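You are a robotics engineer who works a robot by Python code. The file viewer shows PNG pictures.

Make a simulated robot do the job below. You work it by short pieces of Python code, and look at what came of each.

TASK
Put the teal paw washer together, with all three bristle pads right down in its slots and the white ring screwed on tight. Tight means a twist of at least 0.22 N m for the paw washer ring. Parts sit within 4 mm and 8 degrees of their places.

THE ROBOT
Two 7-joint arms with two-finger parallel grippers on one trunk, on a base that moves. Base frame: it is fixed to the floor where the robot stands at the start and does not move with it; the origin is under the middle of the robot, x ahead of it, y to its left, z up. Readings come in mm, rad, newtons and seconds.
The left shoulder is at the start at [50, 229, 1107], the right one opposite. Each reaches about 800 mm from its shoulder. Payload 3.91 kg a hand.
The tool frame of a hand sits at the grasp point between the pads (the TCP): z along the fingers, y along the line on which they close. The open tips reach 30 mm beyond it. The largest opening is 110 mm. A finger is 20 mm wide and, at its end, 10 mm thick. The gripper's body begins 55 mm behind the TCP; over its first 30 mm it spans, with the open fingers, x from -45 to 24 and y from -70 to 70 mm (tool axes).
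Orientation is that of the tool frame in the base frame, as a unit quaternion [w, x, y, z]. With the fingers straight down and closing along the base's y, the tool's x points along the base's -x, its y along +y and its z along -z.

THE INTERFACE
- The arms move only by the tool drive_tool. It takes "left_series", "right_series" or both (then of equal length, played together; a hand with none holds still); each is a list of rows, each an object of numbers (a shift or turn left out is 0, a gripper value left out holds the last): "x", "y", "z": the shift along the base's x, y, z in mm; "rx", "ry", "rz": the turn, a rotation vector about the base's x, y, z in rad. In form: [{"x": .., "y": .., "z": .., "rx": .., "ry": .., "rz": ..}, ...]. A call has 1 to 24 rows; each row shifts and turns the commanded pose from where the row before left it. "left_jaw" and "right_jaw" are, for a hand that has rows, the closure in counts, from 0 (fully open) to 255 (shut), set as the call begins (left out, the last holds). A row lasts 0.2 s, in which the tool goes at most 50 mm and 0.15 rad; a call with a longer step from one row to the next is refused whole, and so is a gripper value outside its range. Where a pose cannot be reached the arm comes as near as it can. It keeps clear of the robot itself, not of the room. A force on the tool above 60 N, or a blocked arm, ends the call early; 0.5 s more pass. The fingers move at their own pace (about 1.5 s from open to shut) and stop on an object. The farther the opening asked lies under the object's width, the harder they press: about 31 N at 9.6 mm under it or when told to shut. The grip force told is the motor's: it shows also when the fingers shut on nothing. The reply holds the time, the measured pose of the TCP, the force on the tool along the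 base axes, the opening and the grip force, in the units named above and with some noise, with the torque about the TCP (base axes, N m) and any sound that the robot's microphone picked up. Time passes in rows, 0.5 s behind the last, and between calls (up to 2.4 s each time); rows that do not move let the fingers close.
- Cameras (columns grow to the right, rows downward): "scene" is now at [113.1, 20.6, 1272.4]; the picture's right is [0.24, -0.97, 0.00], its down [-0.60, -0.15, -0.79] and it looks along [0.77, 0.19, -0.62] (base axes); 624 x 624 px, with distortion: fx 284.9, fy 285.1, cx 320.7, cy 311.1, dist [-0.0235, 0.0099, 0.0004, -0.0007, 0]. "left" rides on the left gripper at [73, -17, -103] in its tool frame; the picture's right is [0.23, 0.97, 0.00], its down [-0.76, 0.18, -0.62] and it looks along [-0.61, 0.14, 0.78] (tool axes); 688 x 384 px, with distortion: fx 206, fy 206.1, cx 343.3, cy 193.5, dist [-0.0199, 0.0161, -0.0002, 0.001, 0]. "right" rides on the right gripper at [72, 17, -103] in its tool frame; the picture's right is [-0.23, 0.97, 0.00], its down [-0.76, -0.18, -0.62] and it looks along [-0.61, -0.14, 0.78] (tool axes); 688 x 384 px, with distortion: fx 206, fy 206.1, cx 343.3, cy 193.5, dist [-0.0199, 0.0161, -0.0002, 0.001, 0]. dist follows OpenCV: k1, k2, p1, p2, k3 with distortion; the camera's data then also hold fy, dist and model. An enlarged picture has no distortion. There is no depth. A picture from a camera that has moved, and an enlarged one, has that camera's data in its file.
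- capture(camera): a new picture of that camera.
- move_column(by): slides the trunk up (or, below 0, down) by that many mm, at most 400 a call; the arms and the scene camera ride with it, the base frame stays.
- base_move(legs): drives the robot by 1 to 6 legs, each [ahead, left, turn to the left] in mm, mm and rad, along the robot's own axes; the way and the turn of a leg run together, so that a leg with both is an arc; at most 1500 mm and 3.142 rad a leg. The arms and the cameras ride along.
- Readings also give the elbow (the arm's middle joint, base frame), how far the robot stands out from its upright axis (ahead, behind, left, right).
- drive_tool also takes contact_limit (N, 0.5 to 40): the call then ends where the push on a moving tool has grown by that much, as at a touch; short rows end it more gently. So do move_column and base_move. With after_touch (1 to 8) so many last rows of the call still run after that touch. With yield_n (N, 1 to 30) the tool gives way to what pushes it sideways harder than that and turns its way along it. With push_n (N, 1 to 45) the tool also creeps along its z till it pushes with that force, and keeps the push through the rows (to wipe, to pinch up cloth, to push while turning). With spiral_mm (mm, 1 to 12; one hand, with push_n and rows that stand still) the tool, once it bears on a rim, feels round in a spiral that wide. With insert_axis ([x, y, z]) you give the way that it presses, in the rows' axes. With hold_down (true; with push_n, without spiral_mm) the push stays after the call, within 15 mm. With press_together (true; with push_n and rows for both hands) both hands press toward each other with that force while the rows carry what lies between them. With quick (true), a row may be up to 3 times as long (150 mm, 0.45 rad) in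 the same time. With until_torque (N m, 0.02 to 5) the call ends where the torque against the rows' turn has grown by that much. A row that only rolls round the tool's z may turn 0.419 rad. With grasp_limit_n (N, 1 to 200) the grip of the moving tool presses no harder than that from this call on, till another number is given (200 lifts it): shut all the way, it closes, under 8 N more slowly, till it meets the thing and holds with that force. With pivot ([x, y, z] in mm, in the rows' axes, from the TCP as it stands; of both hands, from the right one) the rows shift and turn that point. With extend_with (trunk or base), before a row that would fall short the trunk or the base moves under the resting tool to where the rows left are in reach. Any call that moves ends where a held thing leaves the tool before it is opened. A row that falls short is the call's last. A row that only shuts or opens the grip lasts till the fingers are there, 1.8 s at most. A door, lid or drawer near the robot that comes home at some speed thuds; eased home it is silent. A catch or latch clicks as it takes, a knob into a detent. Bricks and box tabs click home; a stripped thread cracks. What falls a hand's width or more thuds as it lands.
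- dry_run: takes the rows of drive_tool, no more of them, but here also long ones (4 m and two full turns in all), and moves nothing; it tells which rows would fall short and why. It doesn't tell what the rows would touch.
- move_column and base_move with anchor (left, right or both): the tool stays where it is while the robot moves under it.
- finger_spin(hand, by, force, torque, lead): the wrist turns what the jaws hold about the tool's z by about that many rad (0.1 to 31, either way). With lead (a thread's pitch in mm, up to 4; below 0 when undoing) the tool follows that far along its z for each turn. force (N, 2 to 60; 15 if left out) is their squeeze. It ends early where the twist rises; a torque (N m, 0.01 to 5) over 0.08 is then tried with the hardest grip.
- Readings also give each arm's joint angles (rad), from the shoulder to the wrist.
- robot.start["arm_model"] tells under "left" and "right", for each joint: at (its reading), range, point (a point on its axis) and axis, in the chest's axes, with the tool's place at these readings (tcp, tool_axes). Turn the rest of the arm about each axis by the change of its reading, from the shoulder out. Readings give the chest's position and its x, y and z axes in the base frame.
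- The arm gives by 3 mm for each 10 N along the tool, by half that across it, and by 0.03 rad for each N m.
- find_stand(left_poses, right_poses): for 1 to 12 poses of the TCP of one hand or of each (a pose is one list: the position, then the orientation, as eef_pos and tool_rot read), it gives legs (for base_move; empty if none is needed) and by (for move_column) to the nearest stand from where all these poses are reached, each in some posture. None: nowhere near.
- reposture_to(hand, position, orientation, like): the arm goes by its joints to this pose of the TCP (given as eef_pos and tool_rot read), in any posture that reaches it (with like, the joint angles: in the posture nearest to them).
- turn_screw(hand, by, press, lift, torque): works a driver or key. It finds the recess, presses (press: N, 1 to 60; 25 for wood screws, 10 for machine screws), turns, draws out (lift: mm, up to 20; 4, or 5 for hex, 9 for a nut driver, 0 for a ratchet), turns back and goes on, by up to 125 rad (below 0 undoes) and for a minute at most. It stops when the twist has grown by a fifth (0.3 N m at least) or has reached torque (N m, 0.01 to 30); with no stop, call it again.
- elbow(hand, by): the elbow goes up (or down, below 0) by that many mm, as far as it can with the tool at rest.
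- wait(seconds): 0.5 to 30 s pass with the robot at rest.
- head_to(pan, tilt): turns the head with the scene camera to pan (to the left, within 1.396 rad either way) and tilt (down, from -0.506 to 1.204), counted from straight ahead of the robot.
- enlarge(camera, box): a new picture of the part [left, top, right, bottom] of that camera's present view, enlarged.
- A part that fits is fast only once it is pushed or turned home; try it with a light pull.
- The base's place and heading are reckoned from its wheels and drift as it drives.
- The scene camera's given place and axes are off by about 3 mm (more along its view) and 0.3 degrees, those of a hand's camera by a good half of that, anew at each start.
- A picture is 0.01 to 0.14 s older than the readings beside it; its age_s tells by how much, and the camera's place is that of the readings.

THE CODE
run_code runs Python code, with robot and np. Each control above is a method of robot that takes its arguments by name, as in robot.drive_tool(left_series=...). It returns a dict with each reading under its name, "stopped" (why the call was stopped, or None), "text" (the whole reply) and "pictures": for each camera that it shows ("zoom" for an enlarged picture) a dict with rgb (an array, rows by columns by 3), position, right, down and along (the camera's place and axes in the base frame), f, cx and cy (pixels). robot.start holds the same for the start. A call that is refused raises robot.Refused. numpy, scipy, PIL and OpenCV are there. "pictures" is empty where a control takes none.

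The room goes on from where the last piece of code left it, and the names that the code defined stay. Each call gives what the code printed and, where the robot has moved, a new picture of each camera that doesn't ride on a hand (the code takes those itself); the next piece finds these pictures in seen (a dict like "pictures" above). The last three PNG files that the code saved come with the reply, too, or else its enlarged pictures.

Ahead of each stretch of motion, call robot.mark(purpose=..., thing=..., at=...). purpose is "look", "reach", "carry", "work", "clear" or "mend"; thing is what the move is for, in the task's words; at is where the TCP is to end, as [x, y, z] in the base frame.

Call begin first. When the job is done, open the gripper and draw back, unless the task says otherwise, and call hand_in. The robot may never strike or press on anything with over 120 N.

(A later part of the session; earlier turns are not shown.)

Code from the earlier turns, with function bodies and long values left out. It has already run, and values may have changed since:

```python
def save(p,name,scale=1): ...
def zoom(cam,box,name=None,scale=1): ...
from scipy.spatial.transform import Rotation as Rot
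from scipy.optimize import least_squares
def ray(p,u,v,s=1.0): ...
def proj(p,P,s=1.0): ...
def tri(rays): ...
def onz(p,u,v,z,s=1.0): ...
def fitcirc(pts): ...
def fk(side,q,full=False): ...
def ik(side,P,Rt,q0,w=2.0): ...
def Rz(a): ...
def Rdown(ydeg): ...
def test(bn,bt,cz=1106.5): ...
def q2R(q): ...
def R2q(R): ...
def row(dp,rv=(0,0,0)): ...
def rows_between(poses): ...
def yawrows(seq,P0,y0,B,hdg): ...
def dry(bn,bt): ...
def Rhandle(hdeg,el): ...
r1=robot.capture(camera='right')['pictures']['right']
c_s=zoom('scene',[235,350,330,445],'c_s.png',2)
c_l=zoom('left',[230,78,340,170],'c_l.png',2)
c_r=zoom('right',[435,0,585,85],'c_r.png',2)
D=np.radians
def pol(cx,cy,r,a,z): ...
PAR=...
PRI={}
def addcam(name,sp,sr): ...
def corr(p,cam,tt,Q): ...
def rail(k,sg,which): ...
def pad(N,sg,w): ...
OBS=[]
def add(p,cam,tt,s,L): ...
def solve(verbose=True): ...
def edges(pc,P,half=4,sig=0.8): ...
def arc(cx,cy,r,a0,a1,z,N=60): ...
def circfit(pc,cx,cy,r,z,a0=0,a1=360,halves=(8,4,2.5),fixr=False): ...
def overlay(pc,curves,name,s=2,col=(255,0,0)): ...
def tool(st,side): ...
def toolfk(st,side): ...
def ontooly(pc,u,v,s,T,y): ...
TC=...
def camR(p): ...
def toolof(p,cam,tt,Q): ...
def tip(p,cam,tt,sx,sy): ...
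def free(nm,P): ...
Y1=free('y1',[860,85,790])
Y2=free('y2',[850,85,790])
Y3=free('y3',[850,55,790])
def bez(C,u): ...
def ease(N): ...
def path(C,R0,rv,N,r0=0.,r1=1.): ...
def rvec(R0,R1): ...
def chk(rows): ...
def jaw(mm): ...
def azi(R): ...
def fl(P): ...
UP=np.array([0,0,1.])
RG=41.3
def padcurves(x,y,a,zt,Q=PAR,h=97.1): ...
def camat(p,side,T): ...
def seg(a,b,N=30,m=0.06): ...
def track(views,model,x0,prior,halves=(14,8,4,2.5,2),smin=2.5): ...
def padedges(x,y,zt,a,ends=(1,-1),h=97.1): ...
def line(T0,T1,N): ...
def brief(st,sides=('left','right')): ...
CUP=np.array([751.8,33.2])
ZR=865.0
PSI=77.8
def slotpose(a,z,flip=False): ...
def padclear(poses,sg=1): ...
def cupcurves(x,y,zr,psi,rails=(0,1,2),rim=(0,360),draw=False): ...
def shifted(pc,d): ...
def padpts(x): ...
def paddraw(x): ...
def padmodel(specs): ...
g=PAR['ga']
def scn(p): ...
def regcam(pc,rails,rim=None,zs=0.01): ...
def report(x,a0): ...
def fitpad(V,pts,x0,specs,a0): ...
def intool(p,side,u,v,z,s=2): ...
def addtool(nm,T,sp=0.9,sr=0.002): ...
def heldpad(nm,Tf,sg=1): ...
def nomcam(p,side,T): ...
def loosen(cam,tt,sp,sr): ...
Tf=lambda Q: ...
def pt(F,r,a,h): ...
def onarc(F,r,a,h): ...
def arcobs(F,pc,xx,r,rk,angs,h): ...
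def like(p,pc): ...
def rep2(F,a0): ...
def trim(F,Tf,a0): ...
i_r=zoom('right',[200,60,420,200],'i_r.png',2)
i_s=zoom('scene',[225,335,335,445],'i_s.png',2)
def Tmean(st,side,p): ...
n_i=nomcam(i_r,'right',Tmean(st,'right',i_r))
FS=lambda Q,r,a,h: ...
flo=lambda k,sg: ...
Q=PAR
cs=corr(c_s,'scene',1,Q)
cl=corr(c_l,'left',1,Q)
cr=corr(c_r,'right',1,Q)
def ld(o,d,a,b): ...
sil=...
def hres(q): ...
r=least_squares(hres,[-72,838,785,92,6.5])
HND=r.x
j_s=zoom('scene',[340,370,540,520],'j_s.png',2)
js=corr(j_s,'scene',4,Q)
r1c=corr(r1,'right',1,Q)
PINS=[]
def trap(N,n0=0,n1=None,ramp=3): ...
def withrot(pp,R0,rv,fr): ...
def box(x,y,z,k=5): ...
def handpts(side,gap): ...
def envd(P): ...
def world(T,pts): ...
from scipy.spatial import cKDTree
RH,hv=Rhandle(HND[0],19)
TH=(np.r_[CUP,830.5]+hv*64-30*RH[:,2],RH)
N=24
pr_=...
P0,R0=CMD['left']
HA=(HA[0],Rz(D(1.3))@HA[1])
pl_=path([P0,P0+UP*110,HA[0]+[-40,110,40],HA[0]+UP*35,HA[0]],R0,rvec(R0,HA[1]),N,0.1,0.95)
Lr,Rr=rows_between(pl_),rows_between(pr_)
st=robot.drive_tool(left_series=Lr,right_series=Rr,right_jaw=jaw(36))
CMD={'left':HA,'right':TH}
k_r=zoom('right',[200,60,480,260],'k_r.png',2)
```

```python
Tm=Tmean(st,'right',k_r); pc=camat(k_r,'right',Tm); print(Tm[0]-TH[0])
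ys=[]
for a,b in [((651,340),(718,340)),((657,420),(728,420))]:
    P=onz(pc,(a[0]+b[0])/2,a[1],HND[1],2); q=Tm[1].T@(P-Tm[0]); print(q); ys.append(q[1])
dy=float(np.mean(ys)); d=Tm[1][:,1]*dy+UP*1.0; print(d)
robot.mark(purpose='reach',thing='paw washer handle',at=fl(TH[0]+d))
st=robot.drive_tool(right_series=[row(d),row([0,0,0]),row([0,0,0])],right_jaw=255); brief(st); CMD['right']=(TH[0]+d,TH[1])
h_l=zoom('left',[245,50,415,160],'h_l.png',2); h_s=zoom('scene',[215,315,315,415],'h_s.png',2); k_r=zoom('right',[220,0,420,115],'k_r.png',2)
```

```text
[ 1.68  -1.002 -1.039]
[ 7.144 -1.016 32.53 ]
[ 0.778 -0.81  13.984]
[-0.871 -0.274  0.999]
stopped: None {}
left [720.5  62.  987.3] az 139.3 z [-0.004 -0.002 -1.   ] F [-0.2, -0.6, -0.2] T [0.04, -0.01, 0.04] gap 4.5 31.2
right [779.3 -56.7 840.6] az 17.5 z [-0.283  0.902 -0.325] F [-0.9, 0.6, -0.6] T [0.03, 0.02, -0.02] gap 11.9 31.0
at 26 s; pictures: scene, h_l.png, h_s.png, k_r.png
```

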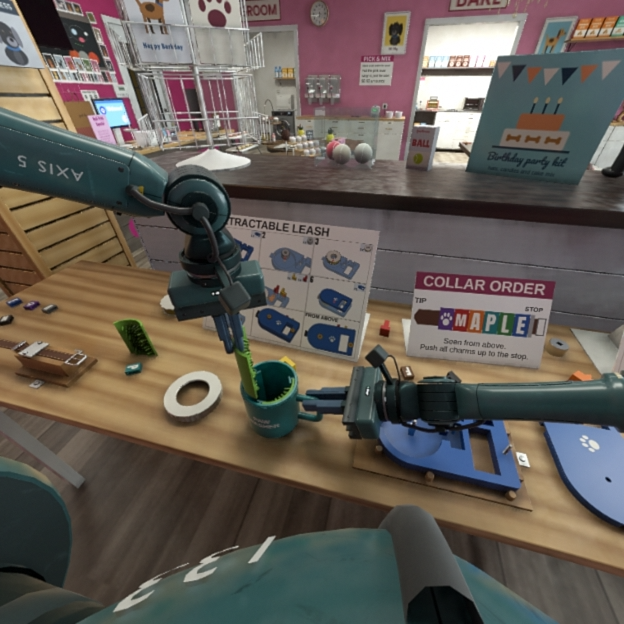

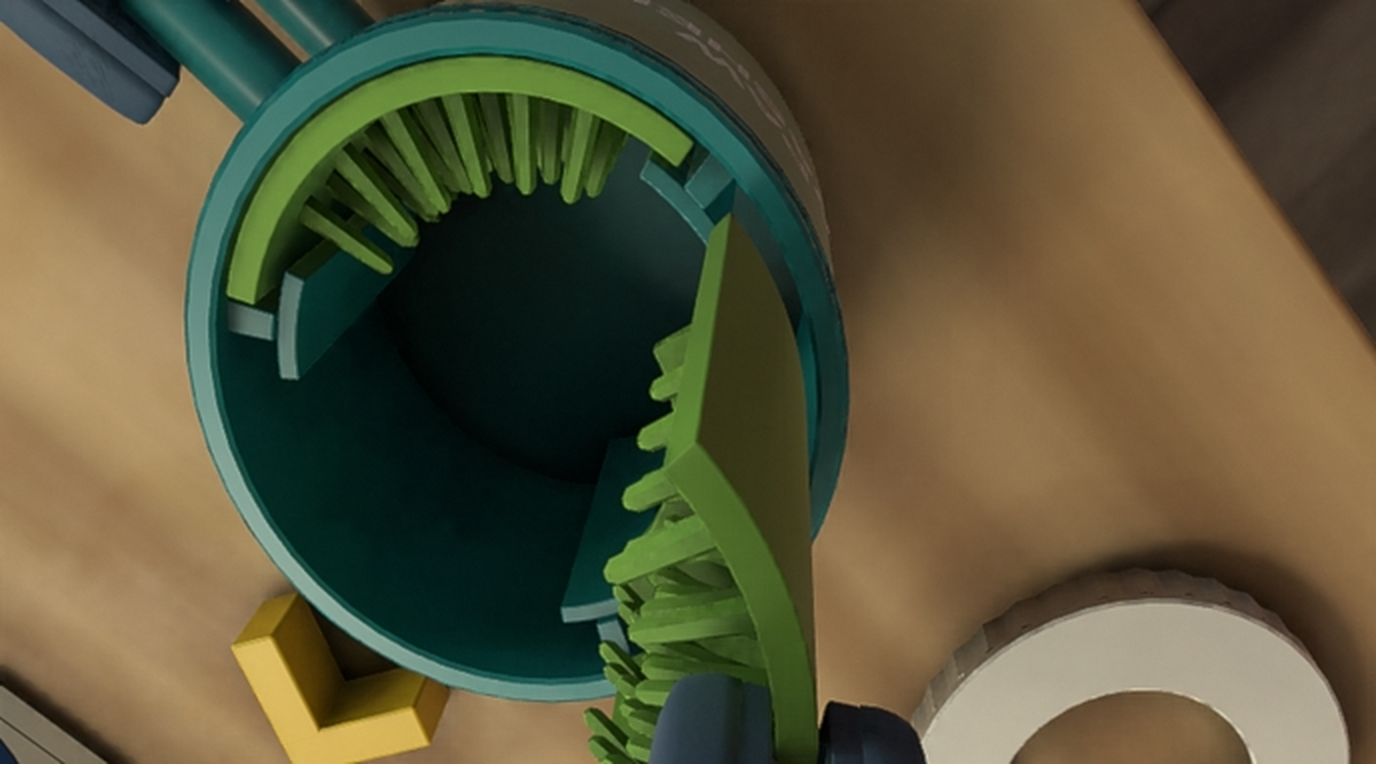

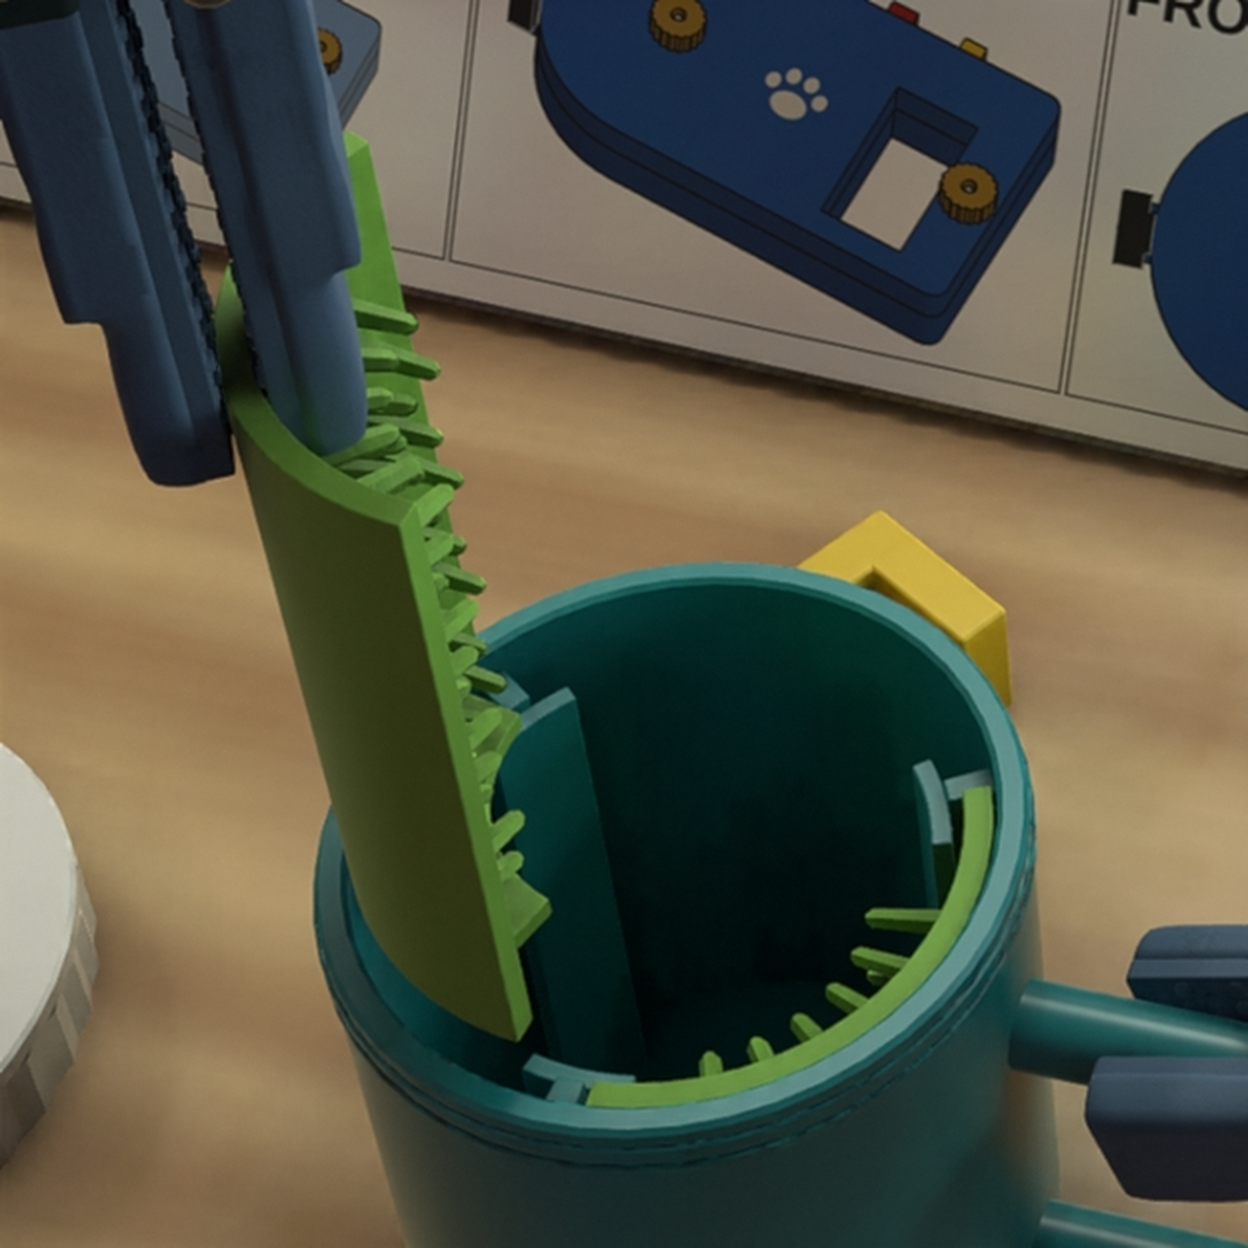

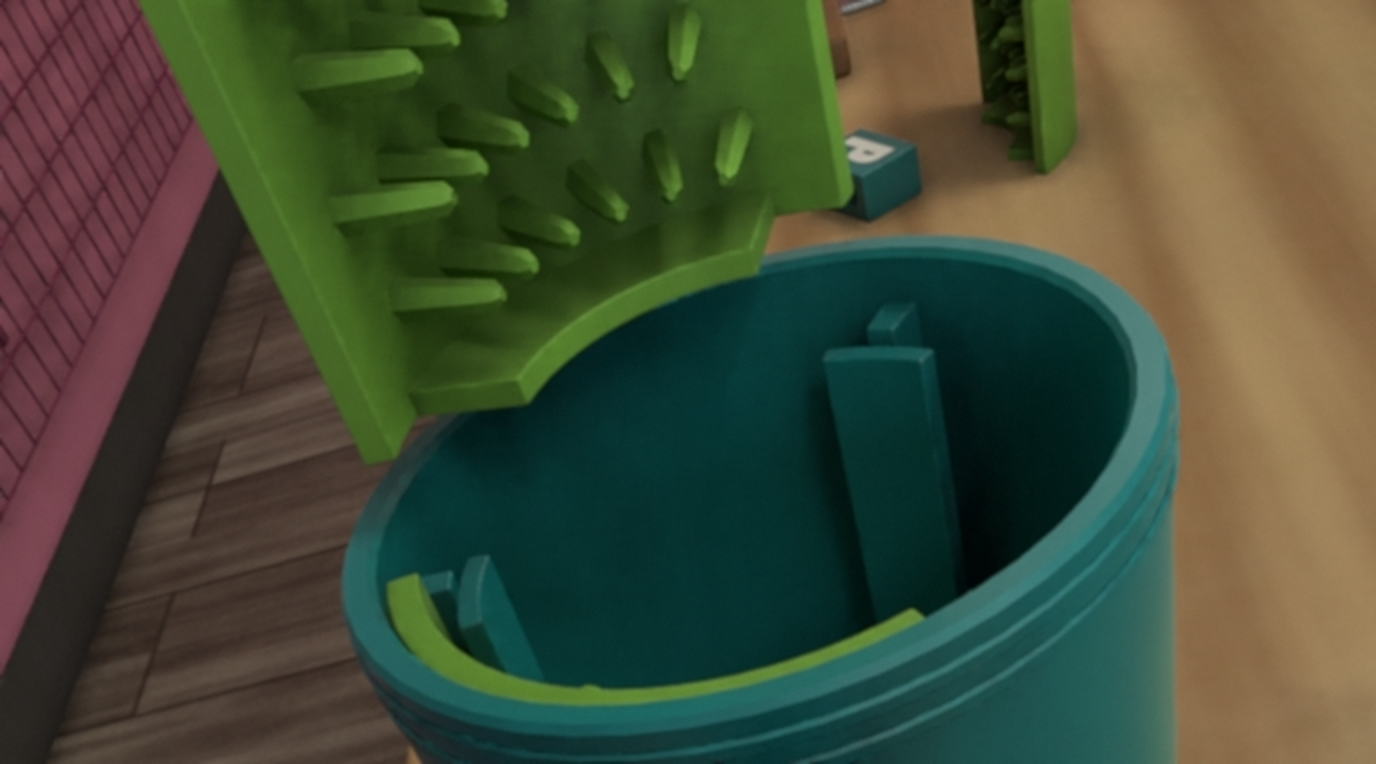

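```python
def newcup(nm):
    for k,s_ in (('dx',1.5),('dy',1.5),('dp',1.5)): PAR[nm+k]=0.; PRI[nm+k]=(0,s_)
    def sub(Q):
        return dict(Q,cx=Q['cx']+Q[nm+'dx'],cy=Q['cy']+Q[nm+'dy'],psi=Q['psi']+Q[nm+'dp'])
    def rl(k,sg,w):
        f=rail(k,sg,w); return lambda Q:f(sub(Q))
    return sub,rl
sub2,rl=newcup('c2')
n_l=nomcam(h_l,'left',Tmean(st,'left',h_l)); n_k=nomcam(k_r,'right',Tmean(st,'right',k_r))
TfA=lambda Q: toolof(n_l,'left',5,Q); FA=heldpad('hA',TfA)
add(n_l,'left',5,2,[(rl(-1,-1,'o'),284,272),(rl(-1,-1,'i'),303,282),(rl(-1,1,'o'),280,379),(rl(-1,1,'i'),299,378),(rl(-1,1,'w'),229,331),(rl(1,1,'i'),639,177),(rl(1,1,'o'),649,160),(rl(0,-1,'i'),561,607),(rl(0,-1,'o'),563,622),
   (pt(FA,'Rp',1,0),698,443),(pt(FA,'rp',1,0),663,473),(pt(FA,'Rp',1,1),731,213),(pt(FA,'rp',1,1),711,233),(Y2,320,730),(Y3,231,648)])
add(h_s,'scene',5,2,[(rl(0,-1,'o'),568,687),(rl(0,-1,'i'),577,700),(rl(-1,1,'i'),914,769),(rl(-1,1,'o'),931,761),(rl(-1,-1,'i'),932,843),(rl(-1,-1,'o'),951,841),(rl(1,-1,'i'),534,1054),(rl(1,-1,'o'),524,1070),(rl(1,1,'i'),635,1077),
   (pt(FA,'Rp',1,0),398,526),(pt(FA,'rp',1,0),419,499),(pt(FA,'Rp',1,1),517,1041),(pt(FA,'rp',1,1),531,1019),(pt(FA,'Rp',-1,0),352,131),(pt(FA,'rp',-1,0),368,144),(Y1,882,510),(Y2,874,566),(Y3,1005,611)])
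add(n_k,'right',5,2,[(rl(0,1,'i'),823,363),(rl(0,1,'o'),828,349),(rl(0,-1,'i'),922,363),(rl(0,-1,'o'),934,349),(rl(1,-1,'i'),491,555),(rl(1,-1,'o'),468,558),
   (pt(FA,'Rp',1,1),363,464),(pt(FA,'rp',1,1),396,459),(pt(FA,'rp',-1,1),843,208),(pt(FA,'Rp',-1,1),855,191)])
loosen('left',5,0.9,0.002); loosen('right',5,0.9,0.002)
solve(False)
def trim2(F,Tf,sub,off):
    Q=sub(PAR); C=np.array([Q['cx'],Q['cy']]); a0=Q['psi']+off; A=[];B_=[]
    for h,w in ((0,1),(97.1,3)):
        o=[]
        for a in (-g,0,g):
            P=F(PAR,41.95,a,h); p=P[:2]-C; o.append(f"r {np.hypot(*p):.2f} ang {(np.degrees(np.arctan2(p[1],p[0]))-a0+180)%360-180:.2f} z {P[2]:.1f}")
            for _ in range(w): A.append(P[:2]); B_.append(pol(*C,41.85,a0+a,0)[:2])
        print('top' if h==0 else 'bot',' | '.join(o))
    A=np.array(A);B_=np.array(B_); P=Tf(PAR)[0][:2]
    r=least_squares(lambda q:((A-P)@Rz(q[2])[:2,:2].T+P+q[:2]-B_).ravel(),[0,0,0]); return r.x
def resid(k=3):
    for p,cam,tt,s,L in OBS[-k:]:
        uv=proj(corr(p,cam,tt,PAR),np.array([l[0](PAR) for l in L]),s); print(cam,np.round(np.linalg.norm(uv-np.array([l[1:3] for l in L]),axis=1),1))
resid(); print({k:round(v,2) for k,v in PAR.items() if k.startswith(('hA','c2')) or k in ('cx','cy','psi','zr','zt','Bx','By','Ba')})
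tq=trim2(FA,TfA,sub2,60); print(tq,TfA(PAR)[0])
```

```text
left [1.5 0.9 0.7 1.7 3.6 0.2 1.3 0.8 0.9 1.  0.3 0.5 0.6 2.3 0.6]
scene [0.1 1.7 2.4 1.3 1.7 2.5 1.  1.1 0.9 1.2 3.9 1.2 0.8 1.5 2.2 0.2 1.2 0.5]
right [2.  1.4 1.9 1.  2.5 1.6 1.8 2.1 0.9 1.9]
{'zt': 760.96, 'cx': 751.57, 'cy': 33.44, 'psi': 77.84, 'zr': 856.86, 'Bx': 689.98, 'By': 396.85, 'Ba': 24.63, 'c2dx': 0.4, 'c2dy': 0.18, 'c2dp': -0.26, 'hAdx': -1.23, 'hAdy': 0.06, 'hAdz': 18.76, 'hAyaw': -1.25, 'hArx': -0.07, 'hAry': 0.21}
top r 42.78 ang -55.95 z 969.0 | r 41.44 ang -1.46 z 969.3 | r 40.53 ang 54.68 z 969.5
bot r 42.48 ang -55.07 z 871.9 | r 41.81 ang -0.60 z 872.2 | r 41.25 ang 54.75 z 872.4
[-0.53  -0.324 -0.008] [721.904  60.942 988.067]
at 26 s; pictures: none, as the robot has not moved
```

```python
def insert(side,tq,dz):
    rest=-dz-3-14-2
    rows=[row([tq[0]*.6,tq[1]*.6,-1],[0,0,tq[2]*.6]),row([tq[0]*.4,tq[1]*.4,-2],[0,0,tq[2]*.4])]+[row([0,0,-3.5])]*4+[row([0,0,-rest/15])]*15+[row([0,0,-2])]
    end=CMD[side][0]+[tq[0],tq[1],dz]
    d=robot.dry_run(**{side+'_series':rows})['text']; print(d)
    if 'every row' not in d: return None
    robot.mark(purpose='carry',thing='bristle pad',at=fl(end))
    st=robot.drive_tool(contact_limit=4,**{side+'_series':rows}); brief(st)
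    if st['stopped'] is None: CMD[side]=(end,Rz(tq[2])@CMD[side][1])
    return st
st=insert('left',tq,-91.5)
if st and st['stopped'] is None and np.linalg.norm(st['left_wrist_force'])<3.5:
    robot.mark(purpose='clear',thing='bristle pad',at=fl(CMD['left'][0]))
    st=robot.drive_tool(left_series=[row([0,0,0])],left_jaw=jaw(24)); brief(st)
i_l=zoom('left',[200,55,440,200],'i_l.png',2); i_s=zoom('scene',[225,335,335,445],'i_s.png',2)
```

```text
every row is in reach
stopped: None {}
left [720.4  62.2 893.7] az 138.8 z [-0.005  0.002 -1.   ] F [1.0, -0.3, 0.3] T [-0.01, 0.01, 0.0] gap 4.5 30.7
right [779.5 -56.7 840.6] az 17.5 z [-0.283  0.902 -0.325] F [1.5, -0.3, 0.2] T [0.03, 0.01, 0.03] gap 11.9 30.7
stopped: None {}
left [720.4  62.2 893.7] az 138.8 z [-0.005  0.002 -1.   ] F [0.2, 0.0, -0.1] T [0.0, -0.03, 0.0] gap 24.1 0.0
right [779.5 -56.7 840.6] az 17.5 z [-0.283  0.902 -0.325] F [-0.2, -0.8, -0.6] T [0.02, 0.02, 0.01] gap 11.9 30.7
at 31 s; pictures: scene, i_l.png, i_s.png
```

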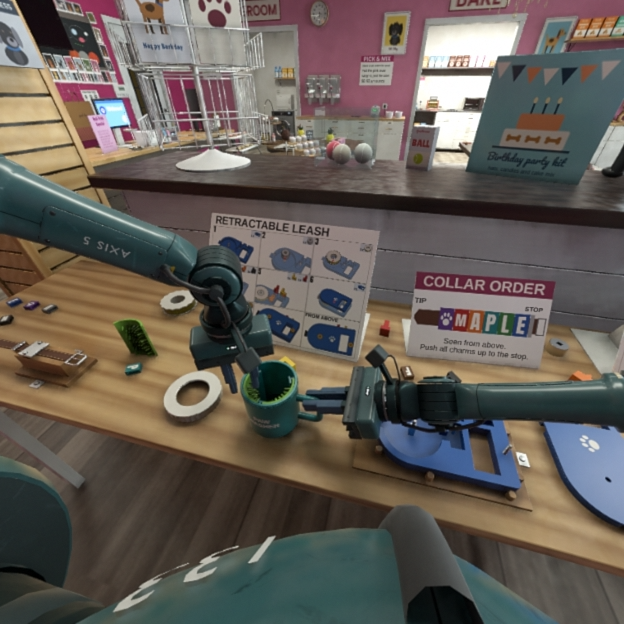

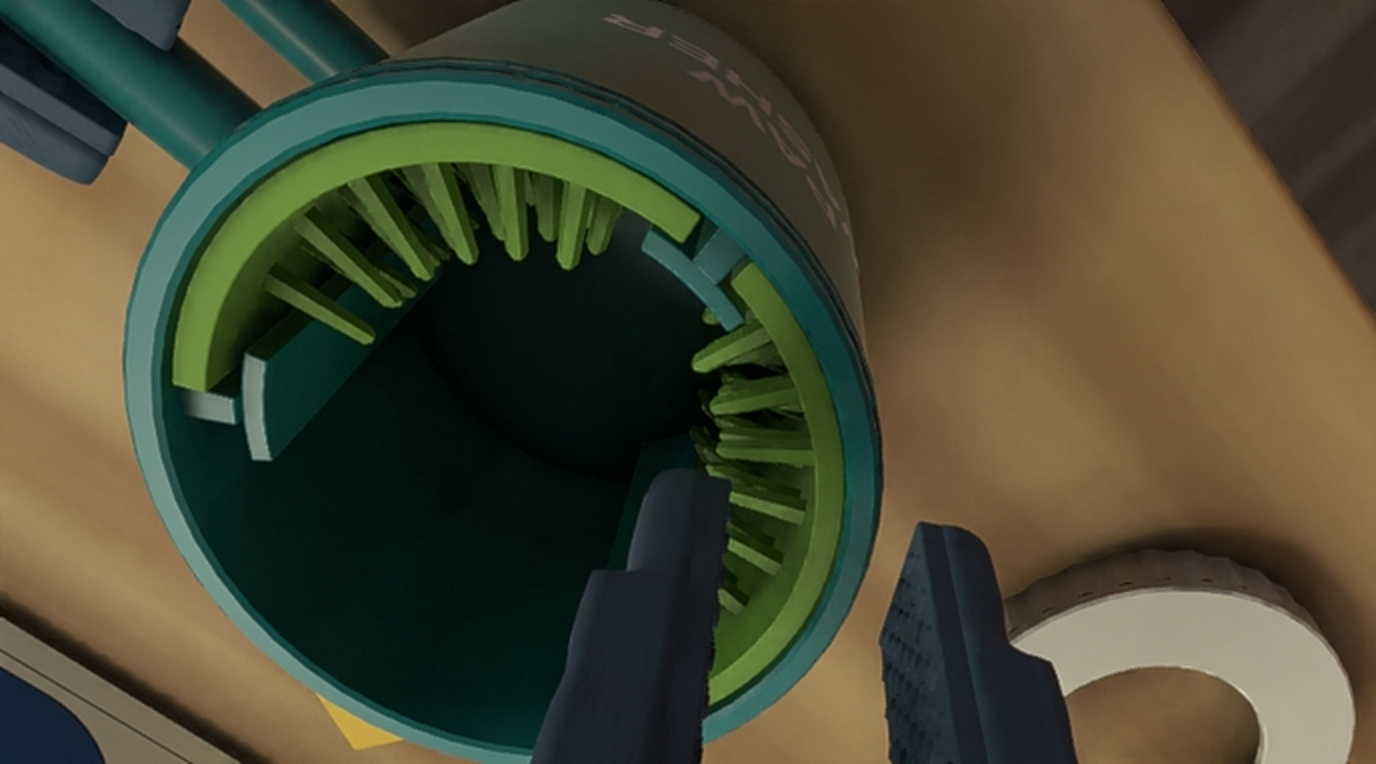

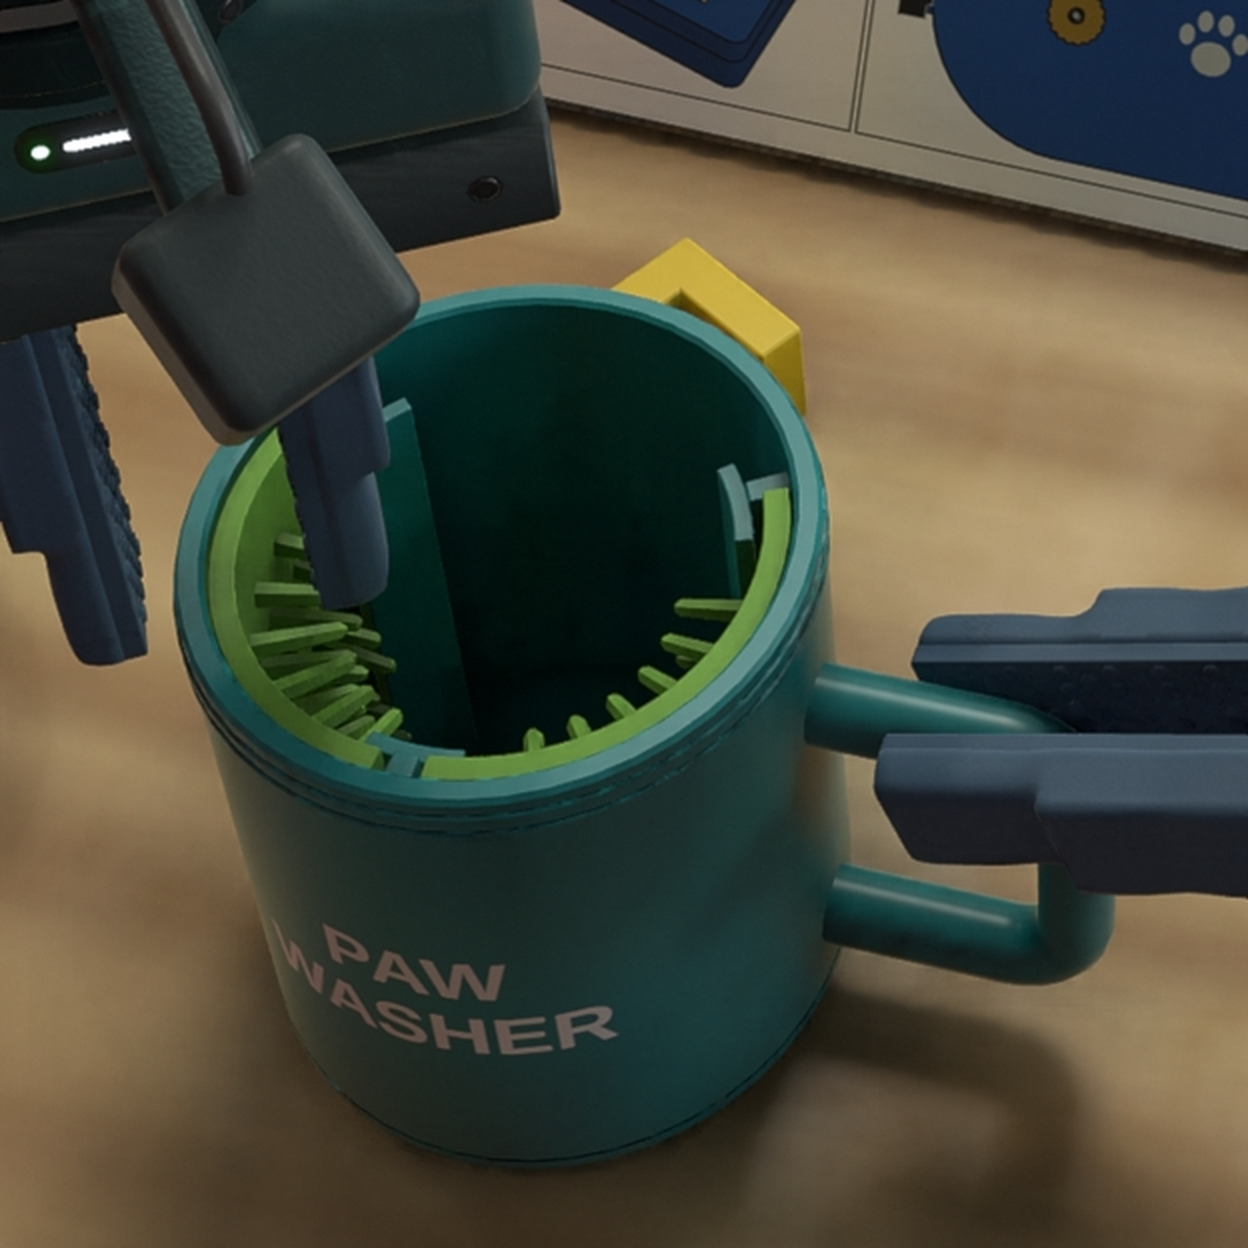

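```python
Q=PAR; Q2=sub2(PAR); CUP=np.array([Q2['cx'],Q2['cy']]); PSI=Q2['psi']
GB=pol(Q['Bx'],Q['By'],RG,Q['Ba'],Q['zt']+Q['hp']+18.5); RB=Rdown(Q['Ba']+180)
P0,R0=CMD['left']
pl_=path([P0,P0+UP*60,GB+UP*90+[0,-40,0],GB+UP*28],R0,rvec(R0,RB),14,0.03,0.97); rows=rows_between(pl_); print(chk(rows))
HB=slotpose(PSI-60,988,True)
more=rows_between([pl_[-1],(GB,RB),(GB+UP*90,RB),HB,(HB[0]-UP*91,HB[1])])
d=robot.dry_run(left_series=rows+more)['text']; print(d)
print([round(envd(world(T,handpts('left',24)))) for T in pl_])
if 'every row' in d:
    robot.mark(purpose='reach',thing='bristle pad',at=fl(pl_[-1][0]))
    st=robot.drive_tool(left_series=rows); CMD['left']=pl_[-1]; brief(st)
    a_l=zoom('left',[230,65,460,200])
    Tm=Tmean(st,'left',a_l); pc=camat(a_l,'left',Tm); x0=np.array([Q['Bx'],Q['By'],Q['zt']+Q['hp'],Q['Ba']])
    x,sd,q,m=track([pc],lambda x,i:padedges(*x),x0,[3,3,1,0.3],halves=(7,5,3,2)); print(x,x-x0,sd,q,m,Tm[0]-CMD['left'][0])
    overlay(pc,padcurves(x[0],x[1],x[3],x[2]),'a_l.png')
```

```text
(np.float64(38.4), np.float64(0.124))
every row is in reach
[2, 11, 23, 33, 47, 74, 109, 127, 126, 123, 118, 111, 102, 92, 85]
stopped: None {}
left [727.1 415.  904.2] az -155.3 z [-0.002  0.004 -1.   ] F [-0.9, 0.2, -0.5] T [0.01, -0.01, -0.03] gap 24.1 0.0
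right [779.5 -56.7 840.6] az 17.5 z [-0.283  0.902 -0.325] F [-0.6, -0.6, -0.4] T [-0.05, 0.04, 0.04] gap 11.9 30.9
[689.531 398.391 859.205  24.278] [-0.446  1.544  1.02  -0.354] [0.115 0.127 0.316 0.106] 0.72 193 [0.242 0.911 0.153]
at 34 s; pictures: scene, a_l.png
```

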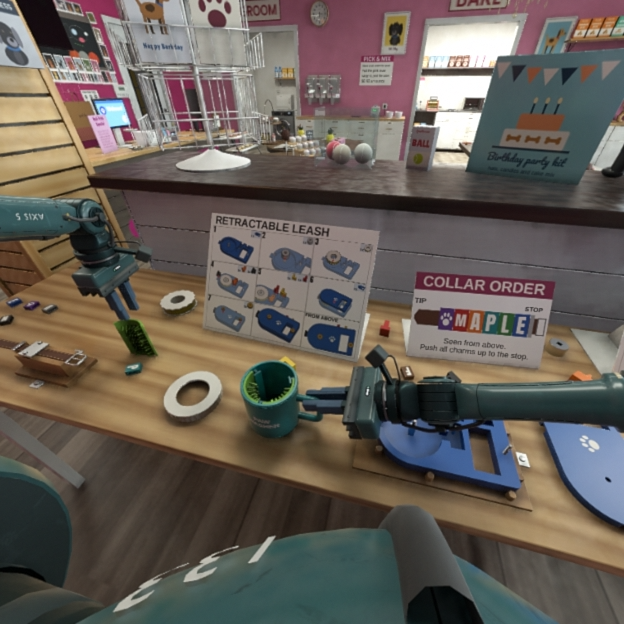

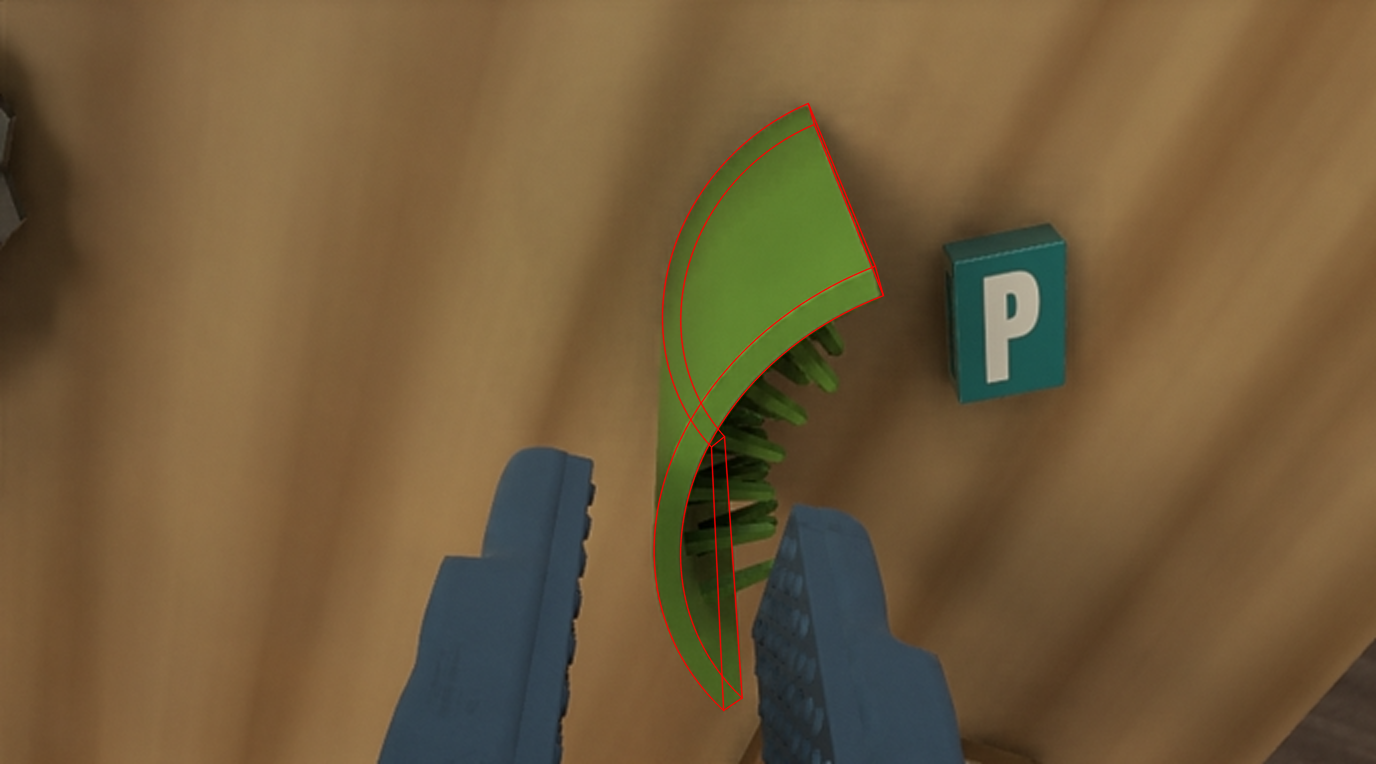

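```python
G=pol(x[0],x[1],RG,x[3],x[2]-0.3+18.5)-(Tm[0]-CMD['left'][0]); TB=(G,Rdown(x[3]+180))
robot.mark(purpose='reach',thing='bristle pad',at=fl(G))
st=robot.drive_tool(left_series=rows_between(line(CMD['left'],TB,4))); CMD['left']=TB; brief(st,('left',))
assert st['stopped'] is None and abs(st['left_wrist_force'][2])<3
st=robot.drive_tool(left_series=[row([0,0,0])],left_jaw=255); brief(st,('left',))
assert 3.5<st['left_finger_gap']<6
P0,R0=CMD['left']
pl_=path([P0,P0+UP*120,HB[0]+[-15,110,42],HB[0]+UP*35,HB[0]],R0,rvec(R0,HB[1]),17,0.1,0.95); rows=rows_between(pl_); print(chk(rows),padclear(pl_,-1))
d=robot.dry_run(left_series=rows)['text']; print(d)
assert 'every row' in d
robot.mark(purpose='carry',thing='bristle pad',at=fl(HB[0]))
st=robot.drive_tool(left_series=rows); CMD['left']=HB; brief(st); print(st['left_joint angles'],st['chest position'])
h_l=zoom('left',[280,55,450,165],'h_l.png',2); h_s=zoom('scene',[225,300,340,415],'h_s.png',2); k_r=zoom('right',[245,0,445,115],'k_r.png',2)
```

```text
stopped: None {}
left [726.2 414.5 875.8] az -155.8 z [-0.003  0.007 -1.   ] F [0.3, -0.6, -0.8] T [-0.01, -0.01, 0.02] gap 24.1 0.0
stopped: None {}
left [726.5 414.  876.4] az -155.8 z [-0.003  0.007 -1.   ] F [0.6, 0.2, 0.4] T [-0.02, 0.02, -0.01] gap 4.6 31.7
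(np.float64(36.9), np.float64(0.012)) 7.399999999999977
every row is in reach
stopped: None {}
left [789.9  45.7 987.1] az -162.4 z [ 0.001  0.002 -1.   ] F [-0.2, -0.7, -1.1] T [-0.03, -0.03, 0.02] gap 4.3 30.9
right [779.5 -56.6 840.6] az 17.3 z [-0.281  0.903 -0.324] F [0.5, 0.3, -0.1] T [-0.02, -0.02, 0.02] gap 11.9 30.3
[-0.845, 2.496, 0.853, 1.857, -1.07, 1.232, -0.656] [429.2, -266.3, 1107.1]
at 40 s; pictures: scene, h_l.png, h_s.png, k_r.png
```

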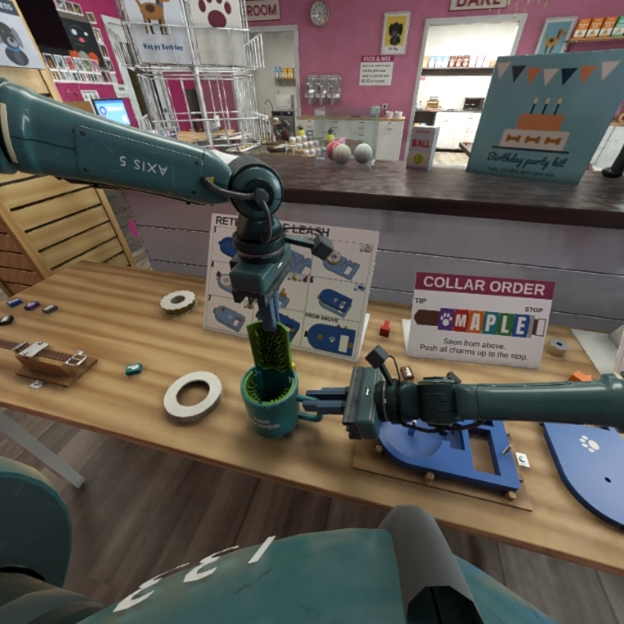

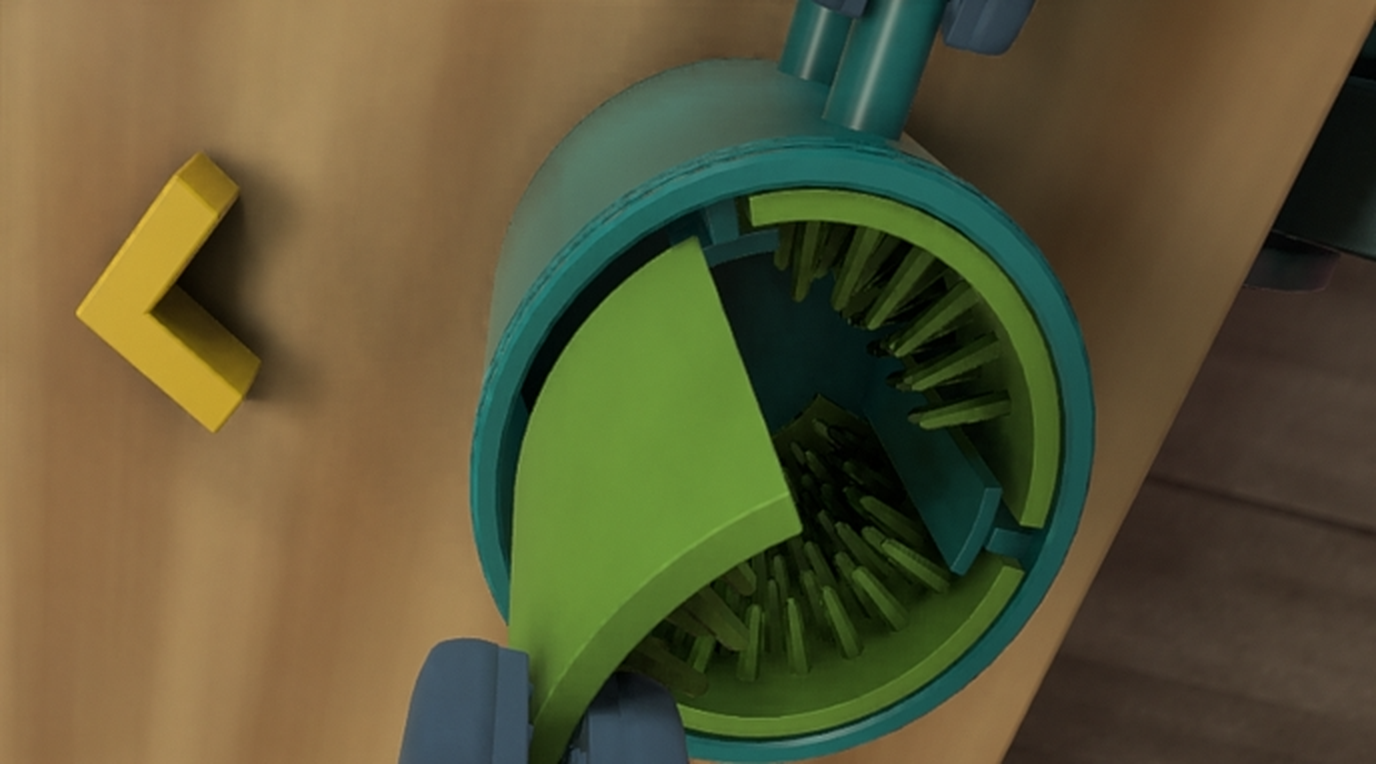

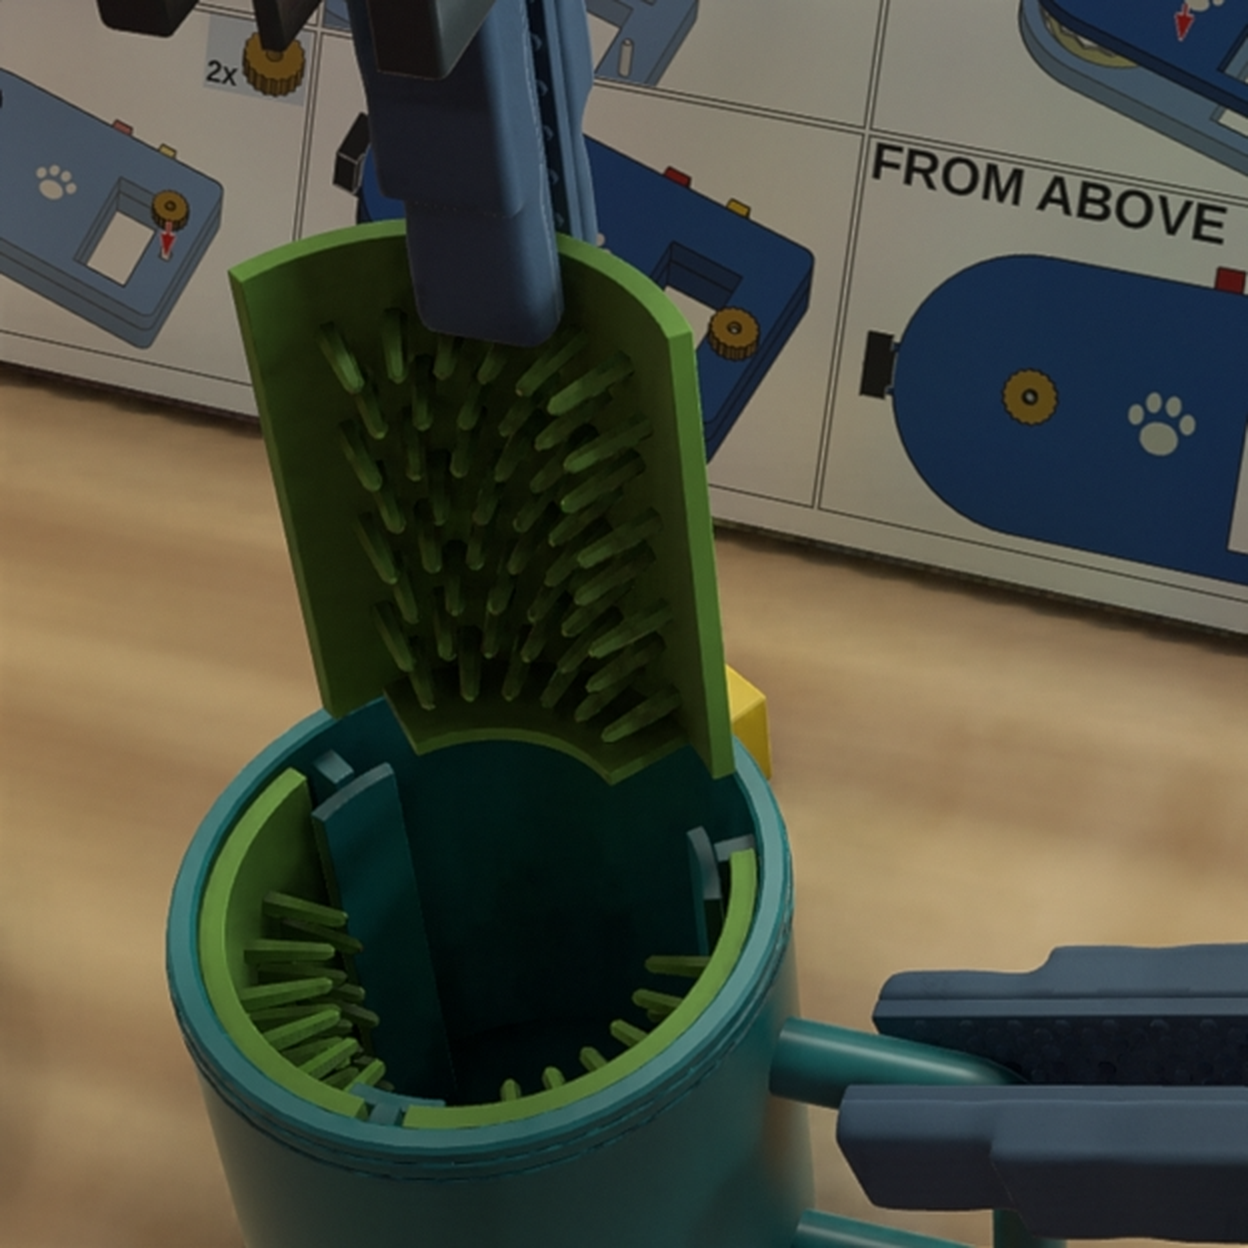

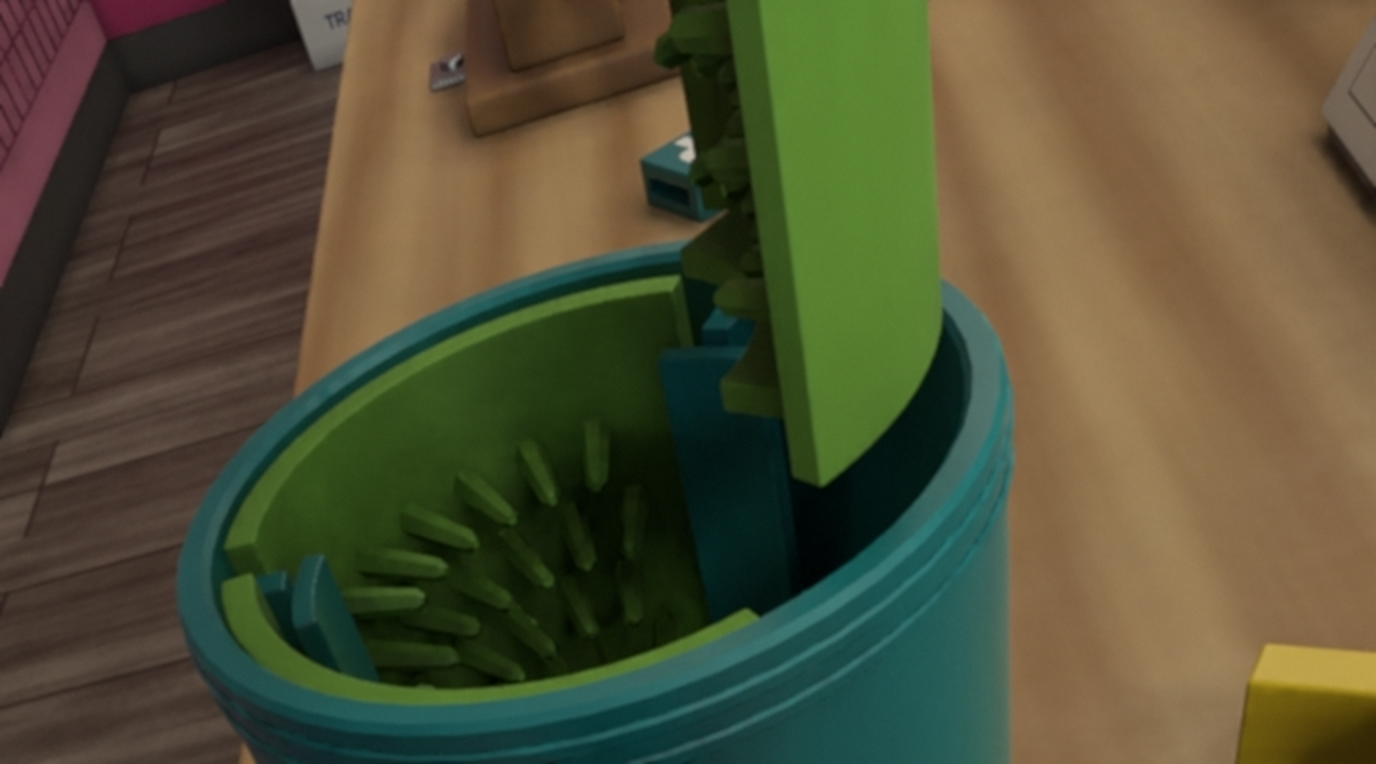

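```python
n_l6=nomcam(h_l,'left',Tmean(st,'left',h_l)); n_k6=nomcam(k_r,'right',Tmean(st,'right',k_r))
TfB=lambda Q: toolof(n_l6,'left',6,Q); FB=heldpad('hB',TfB,-1)
add(n_l6,'left',6,2,[(rl(1,1,'i'),985,488),(rl(1,1,'o'),1002,490),(rl(1,-1,'i'),950,570),(rl(1,-1,'o'),963,576),(rl(-1,-1,'i'),779,250),(rl(-1,-1,'o'),777,229),
   (pt(FB,'Rp',-1,0),788,493),(pt(FB,'rp',-1,0),803,532),(pt(FB,'Rp',-1,1),696,234),(onarc(FB,'Rp',-25,1),570,340),(Y1,75,313),(Y2,151,314),(Y3,175,174)])
add(h_s,'scene',6,2,[(rl(0,-1,'o'),386,763),(rl(0,-1,'i'),394,775),(rl(0,1,'o'),312,814),(rl(0,1,'i'),326,823),(rl(-1,1,'i'),687,833),(rl(-1,1,'o'),702,826),(rl(-1,-1,'i'),704,899),(rl(-1,-1,'o'),721,897),(rl(1,1,'i'),445,1101),
   (pt(FB,'Rp',1,0),228,271),(pt(FB,'rp',1,0),244,283),(pt(FB,'Rp',-1,0),693,333),(pt(FB,'rp',-1,0),666,338),(pt(FB,'Rp',1,1),323,707),(pt(FB,'rp',1,1),336,720),(pt(FB,'Rp',-1,1),736,773),(pt(FB,'rp',-1,1),714,779),(Y3,766,697)])
add(n_k6,'right',6,2,[(rl(0,1,'i'),660,363),(rl(0,1,'o'),664,349),(rl(1,-1,'i'),325,555),(rl(1,-1,'o'),302,558),
   (pt(FB,'Rp',-1,1),821,488),(pt(FB,'rp',-1,1),792,478)])
loosen('left',6,0.9,0.002); loosen('right',6,0.9,0.002)
solve(False); resid(); print({k:round(v,2) for k,v in PAR.items() if k.startswith(('hB','c2')) or k in ('cx','cy','psi','zr','zt')})
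tq=trim2(FB,TfB,sub2,-60); print(tq,TfB(PAR)[0])
```

```text
left [1.  0.7 0.8 0.5 1.4 1.1 0.9 0.7 1.5 1.  0.4 2.  0.6]
scene [0.9 2.  0.6 2.5 0.8 0.2 0.8 1.7 0.1 0.7 1.7 0.7 2.2 1.7 1.5 0.7 0.9 0.2]
right [1.8 1.6 1.5 2.1 0.3 0.9]
{'zt': 760.66, 'cx': 751.38, 'cy': 33.36, 'psi': 77.83, 'zr': 856.56, 'c2dx': 0.69, 'c2dy': 0.25, 'c2dp': -0.34, 'hBdx': -1.93, 'hBdy': -0.14, 'hBdz': 19.21, 'hByaw': 2.46, 'hBrx': -0.16, 'hBry': 0.26}
top r 41.61 ang -53.62 z 969.2 | r 40.90 ang 2.13 z 969.1 | r 41.09 ang 58.27 z 969.0
bot r 41.85 ang -53.81 z 872.1 | r 40.93 ang 1.74 z 872.0 | r 40.88 ang 58.02 z 871.9
[ 1.243 -0.941 -0.045] [790.384  45.187 988.297]
at 40 s; pictures: none, as the robot has not moved
```

```python
st_=insert('left',tq,-91.5)
if st_ and st_['stopped'] is None and np.linalg.norm(st_['left_wrist_force'])<3.5:
    robot.mark(purpose='clear',thing='bristle pad',at=fl(CMD['left'][0]))
    st=robot.drive_tool(left_series=[row([0,0,0])],left_jaw=jaw(24)); brief(st)
i_l=zoom('left',[250,55,490,200],'i_l.png',2); i_s=zoom('scene',[225,335,335,445],'i_s.png',2); k_r=zoom('right',[245,0,445,115],'k_r.png',2)
```

```text
every row is in reach
stopped: None {}
left [791.7  45.3 896.2] az -165.0 z [ 0.001  0.002 -1.   ] F [0.0, -0.1, -0.9] T [-0.02, 0.01, 0.0] gap 4.3 30.8
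right [779.5 -56.7 840.6] az 17.5 z [-0.283  0.902 -0.325] F [-0.8, 0.0, -0.7] T [-0.01, -0.02, -0.01] gap 11.9 31.3
stopped: None {}
left [791.7  45.3 896.1] az -165.0 z [ 0.001  0.002 -1.   ] F [0.3, 0.3, -0.6] T [0.02, 0.0, 0.01] gap 24.1 0.0
right [779.5 -56.7 840.6] az 17.5 z [-0.283  0.902 -0.325] F [-0.6, 0.4, 0.1] T [-0.02, 0.04, 0.01] gap 11.9 30.8
at 46 s; pictures: scene, i_l.png, i_s.png, k_r.png
```

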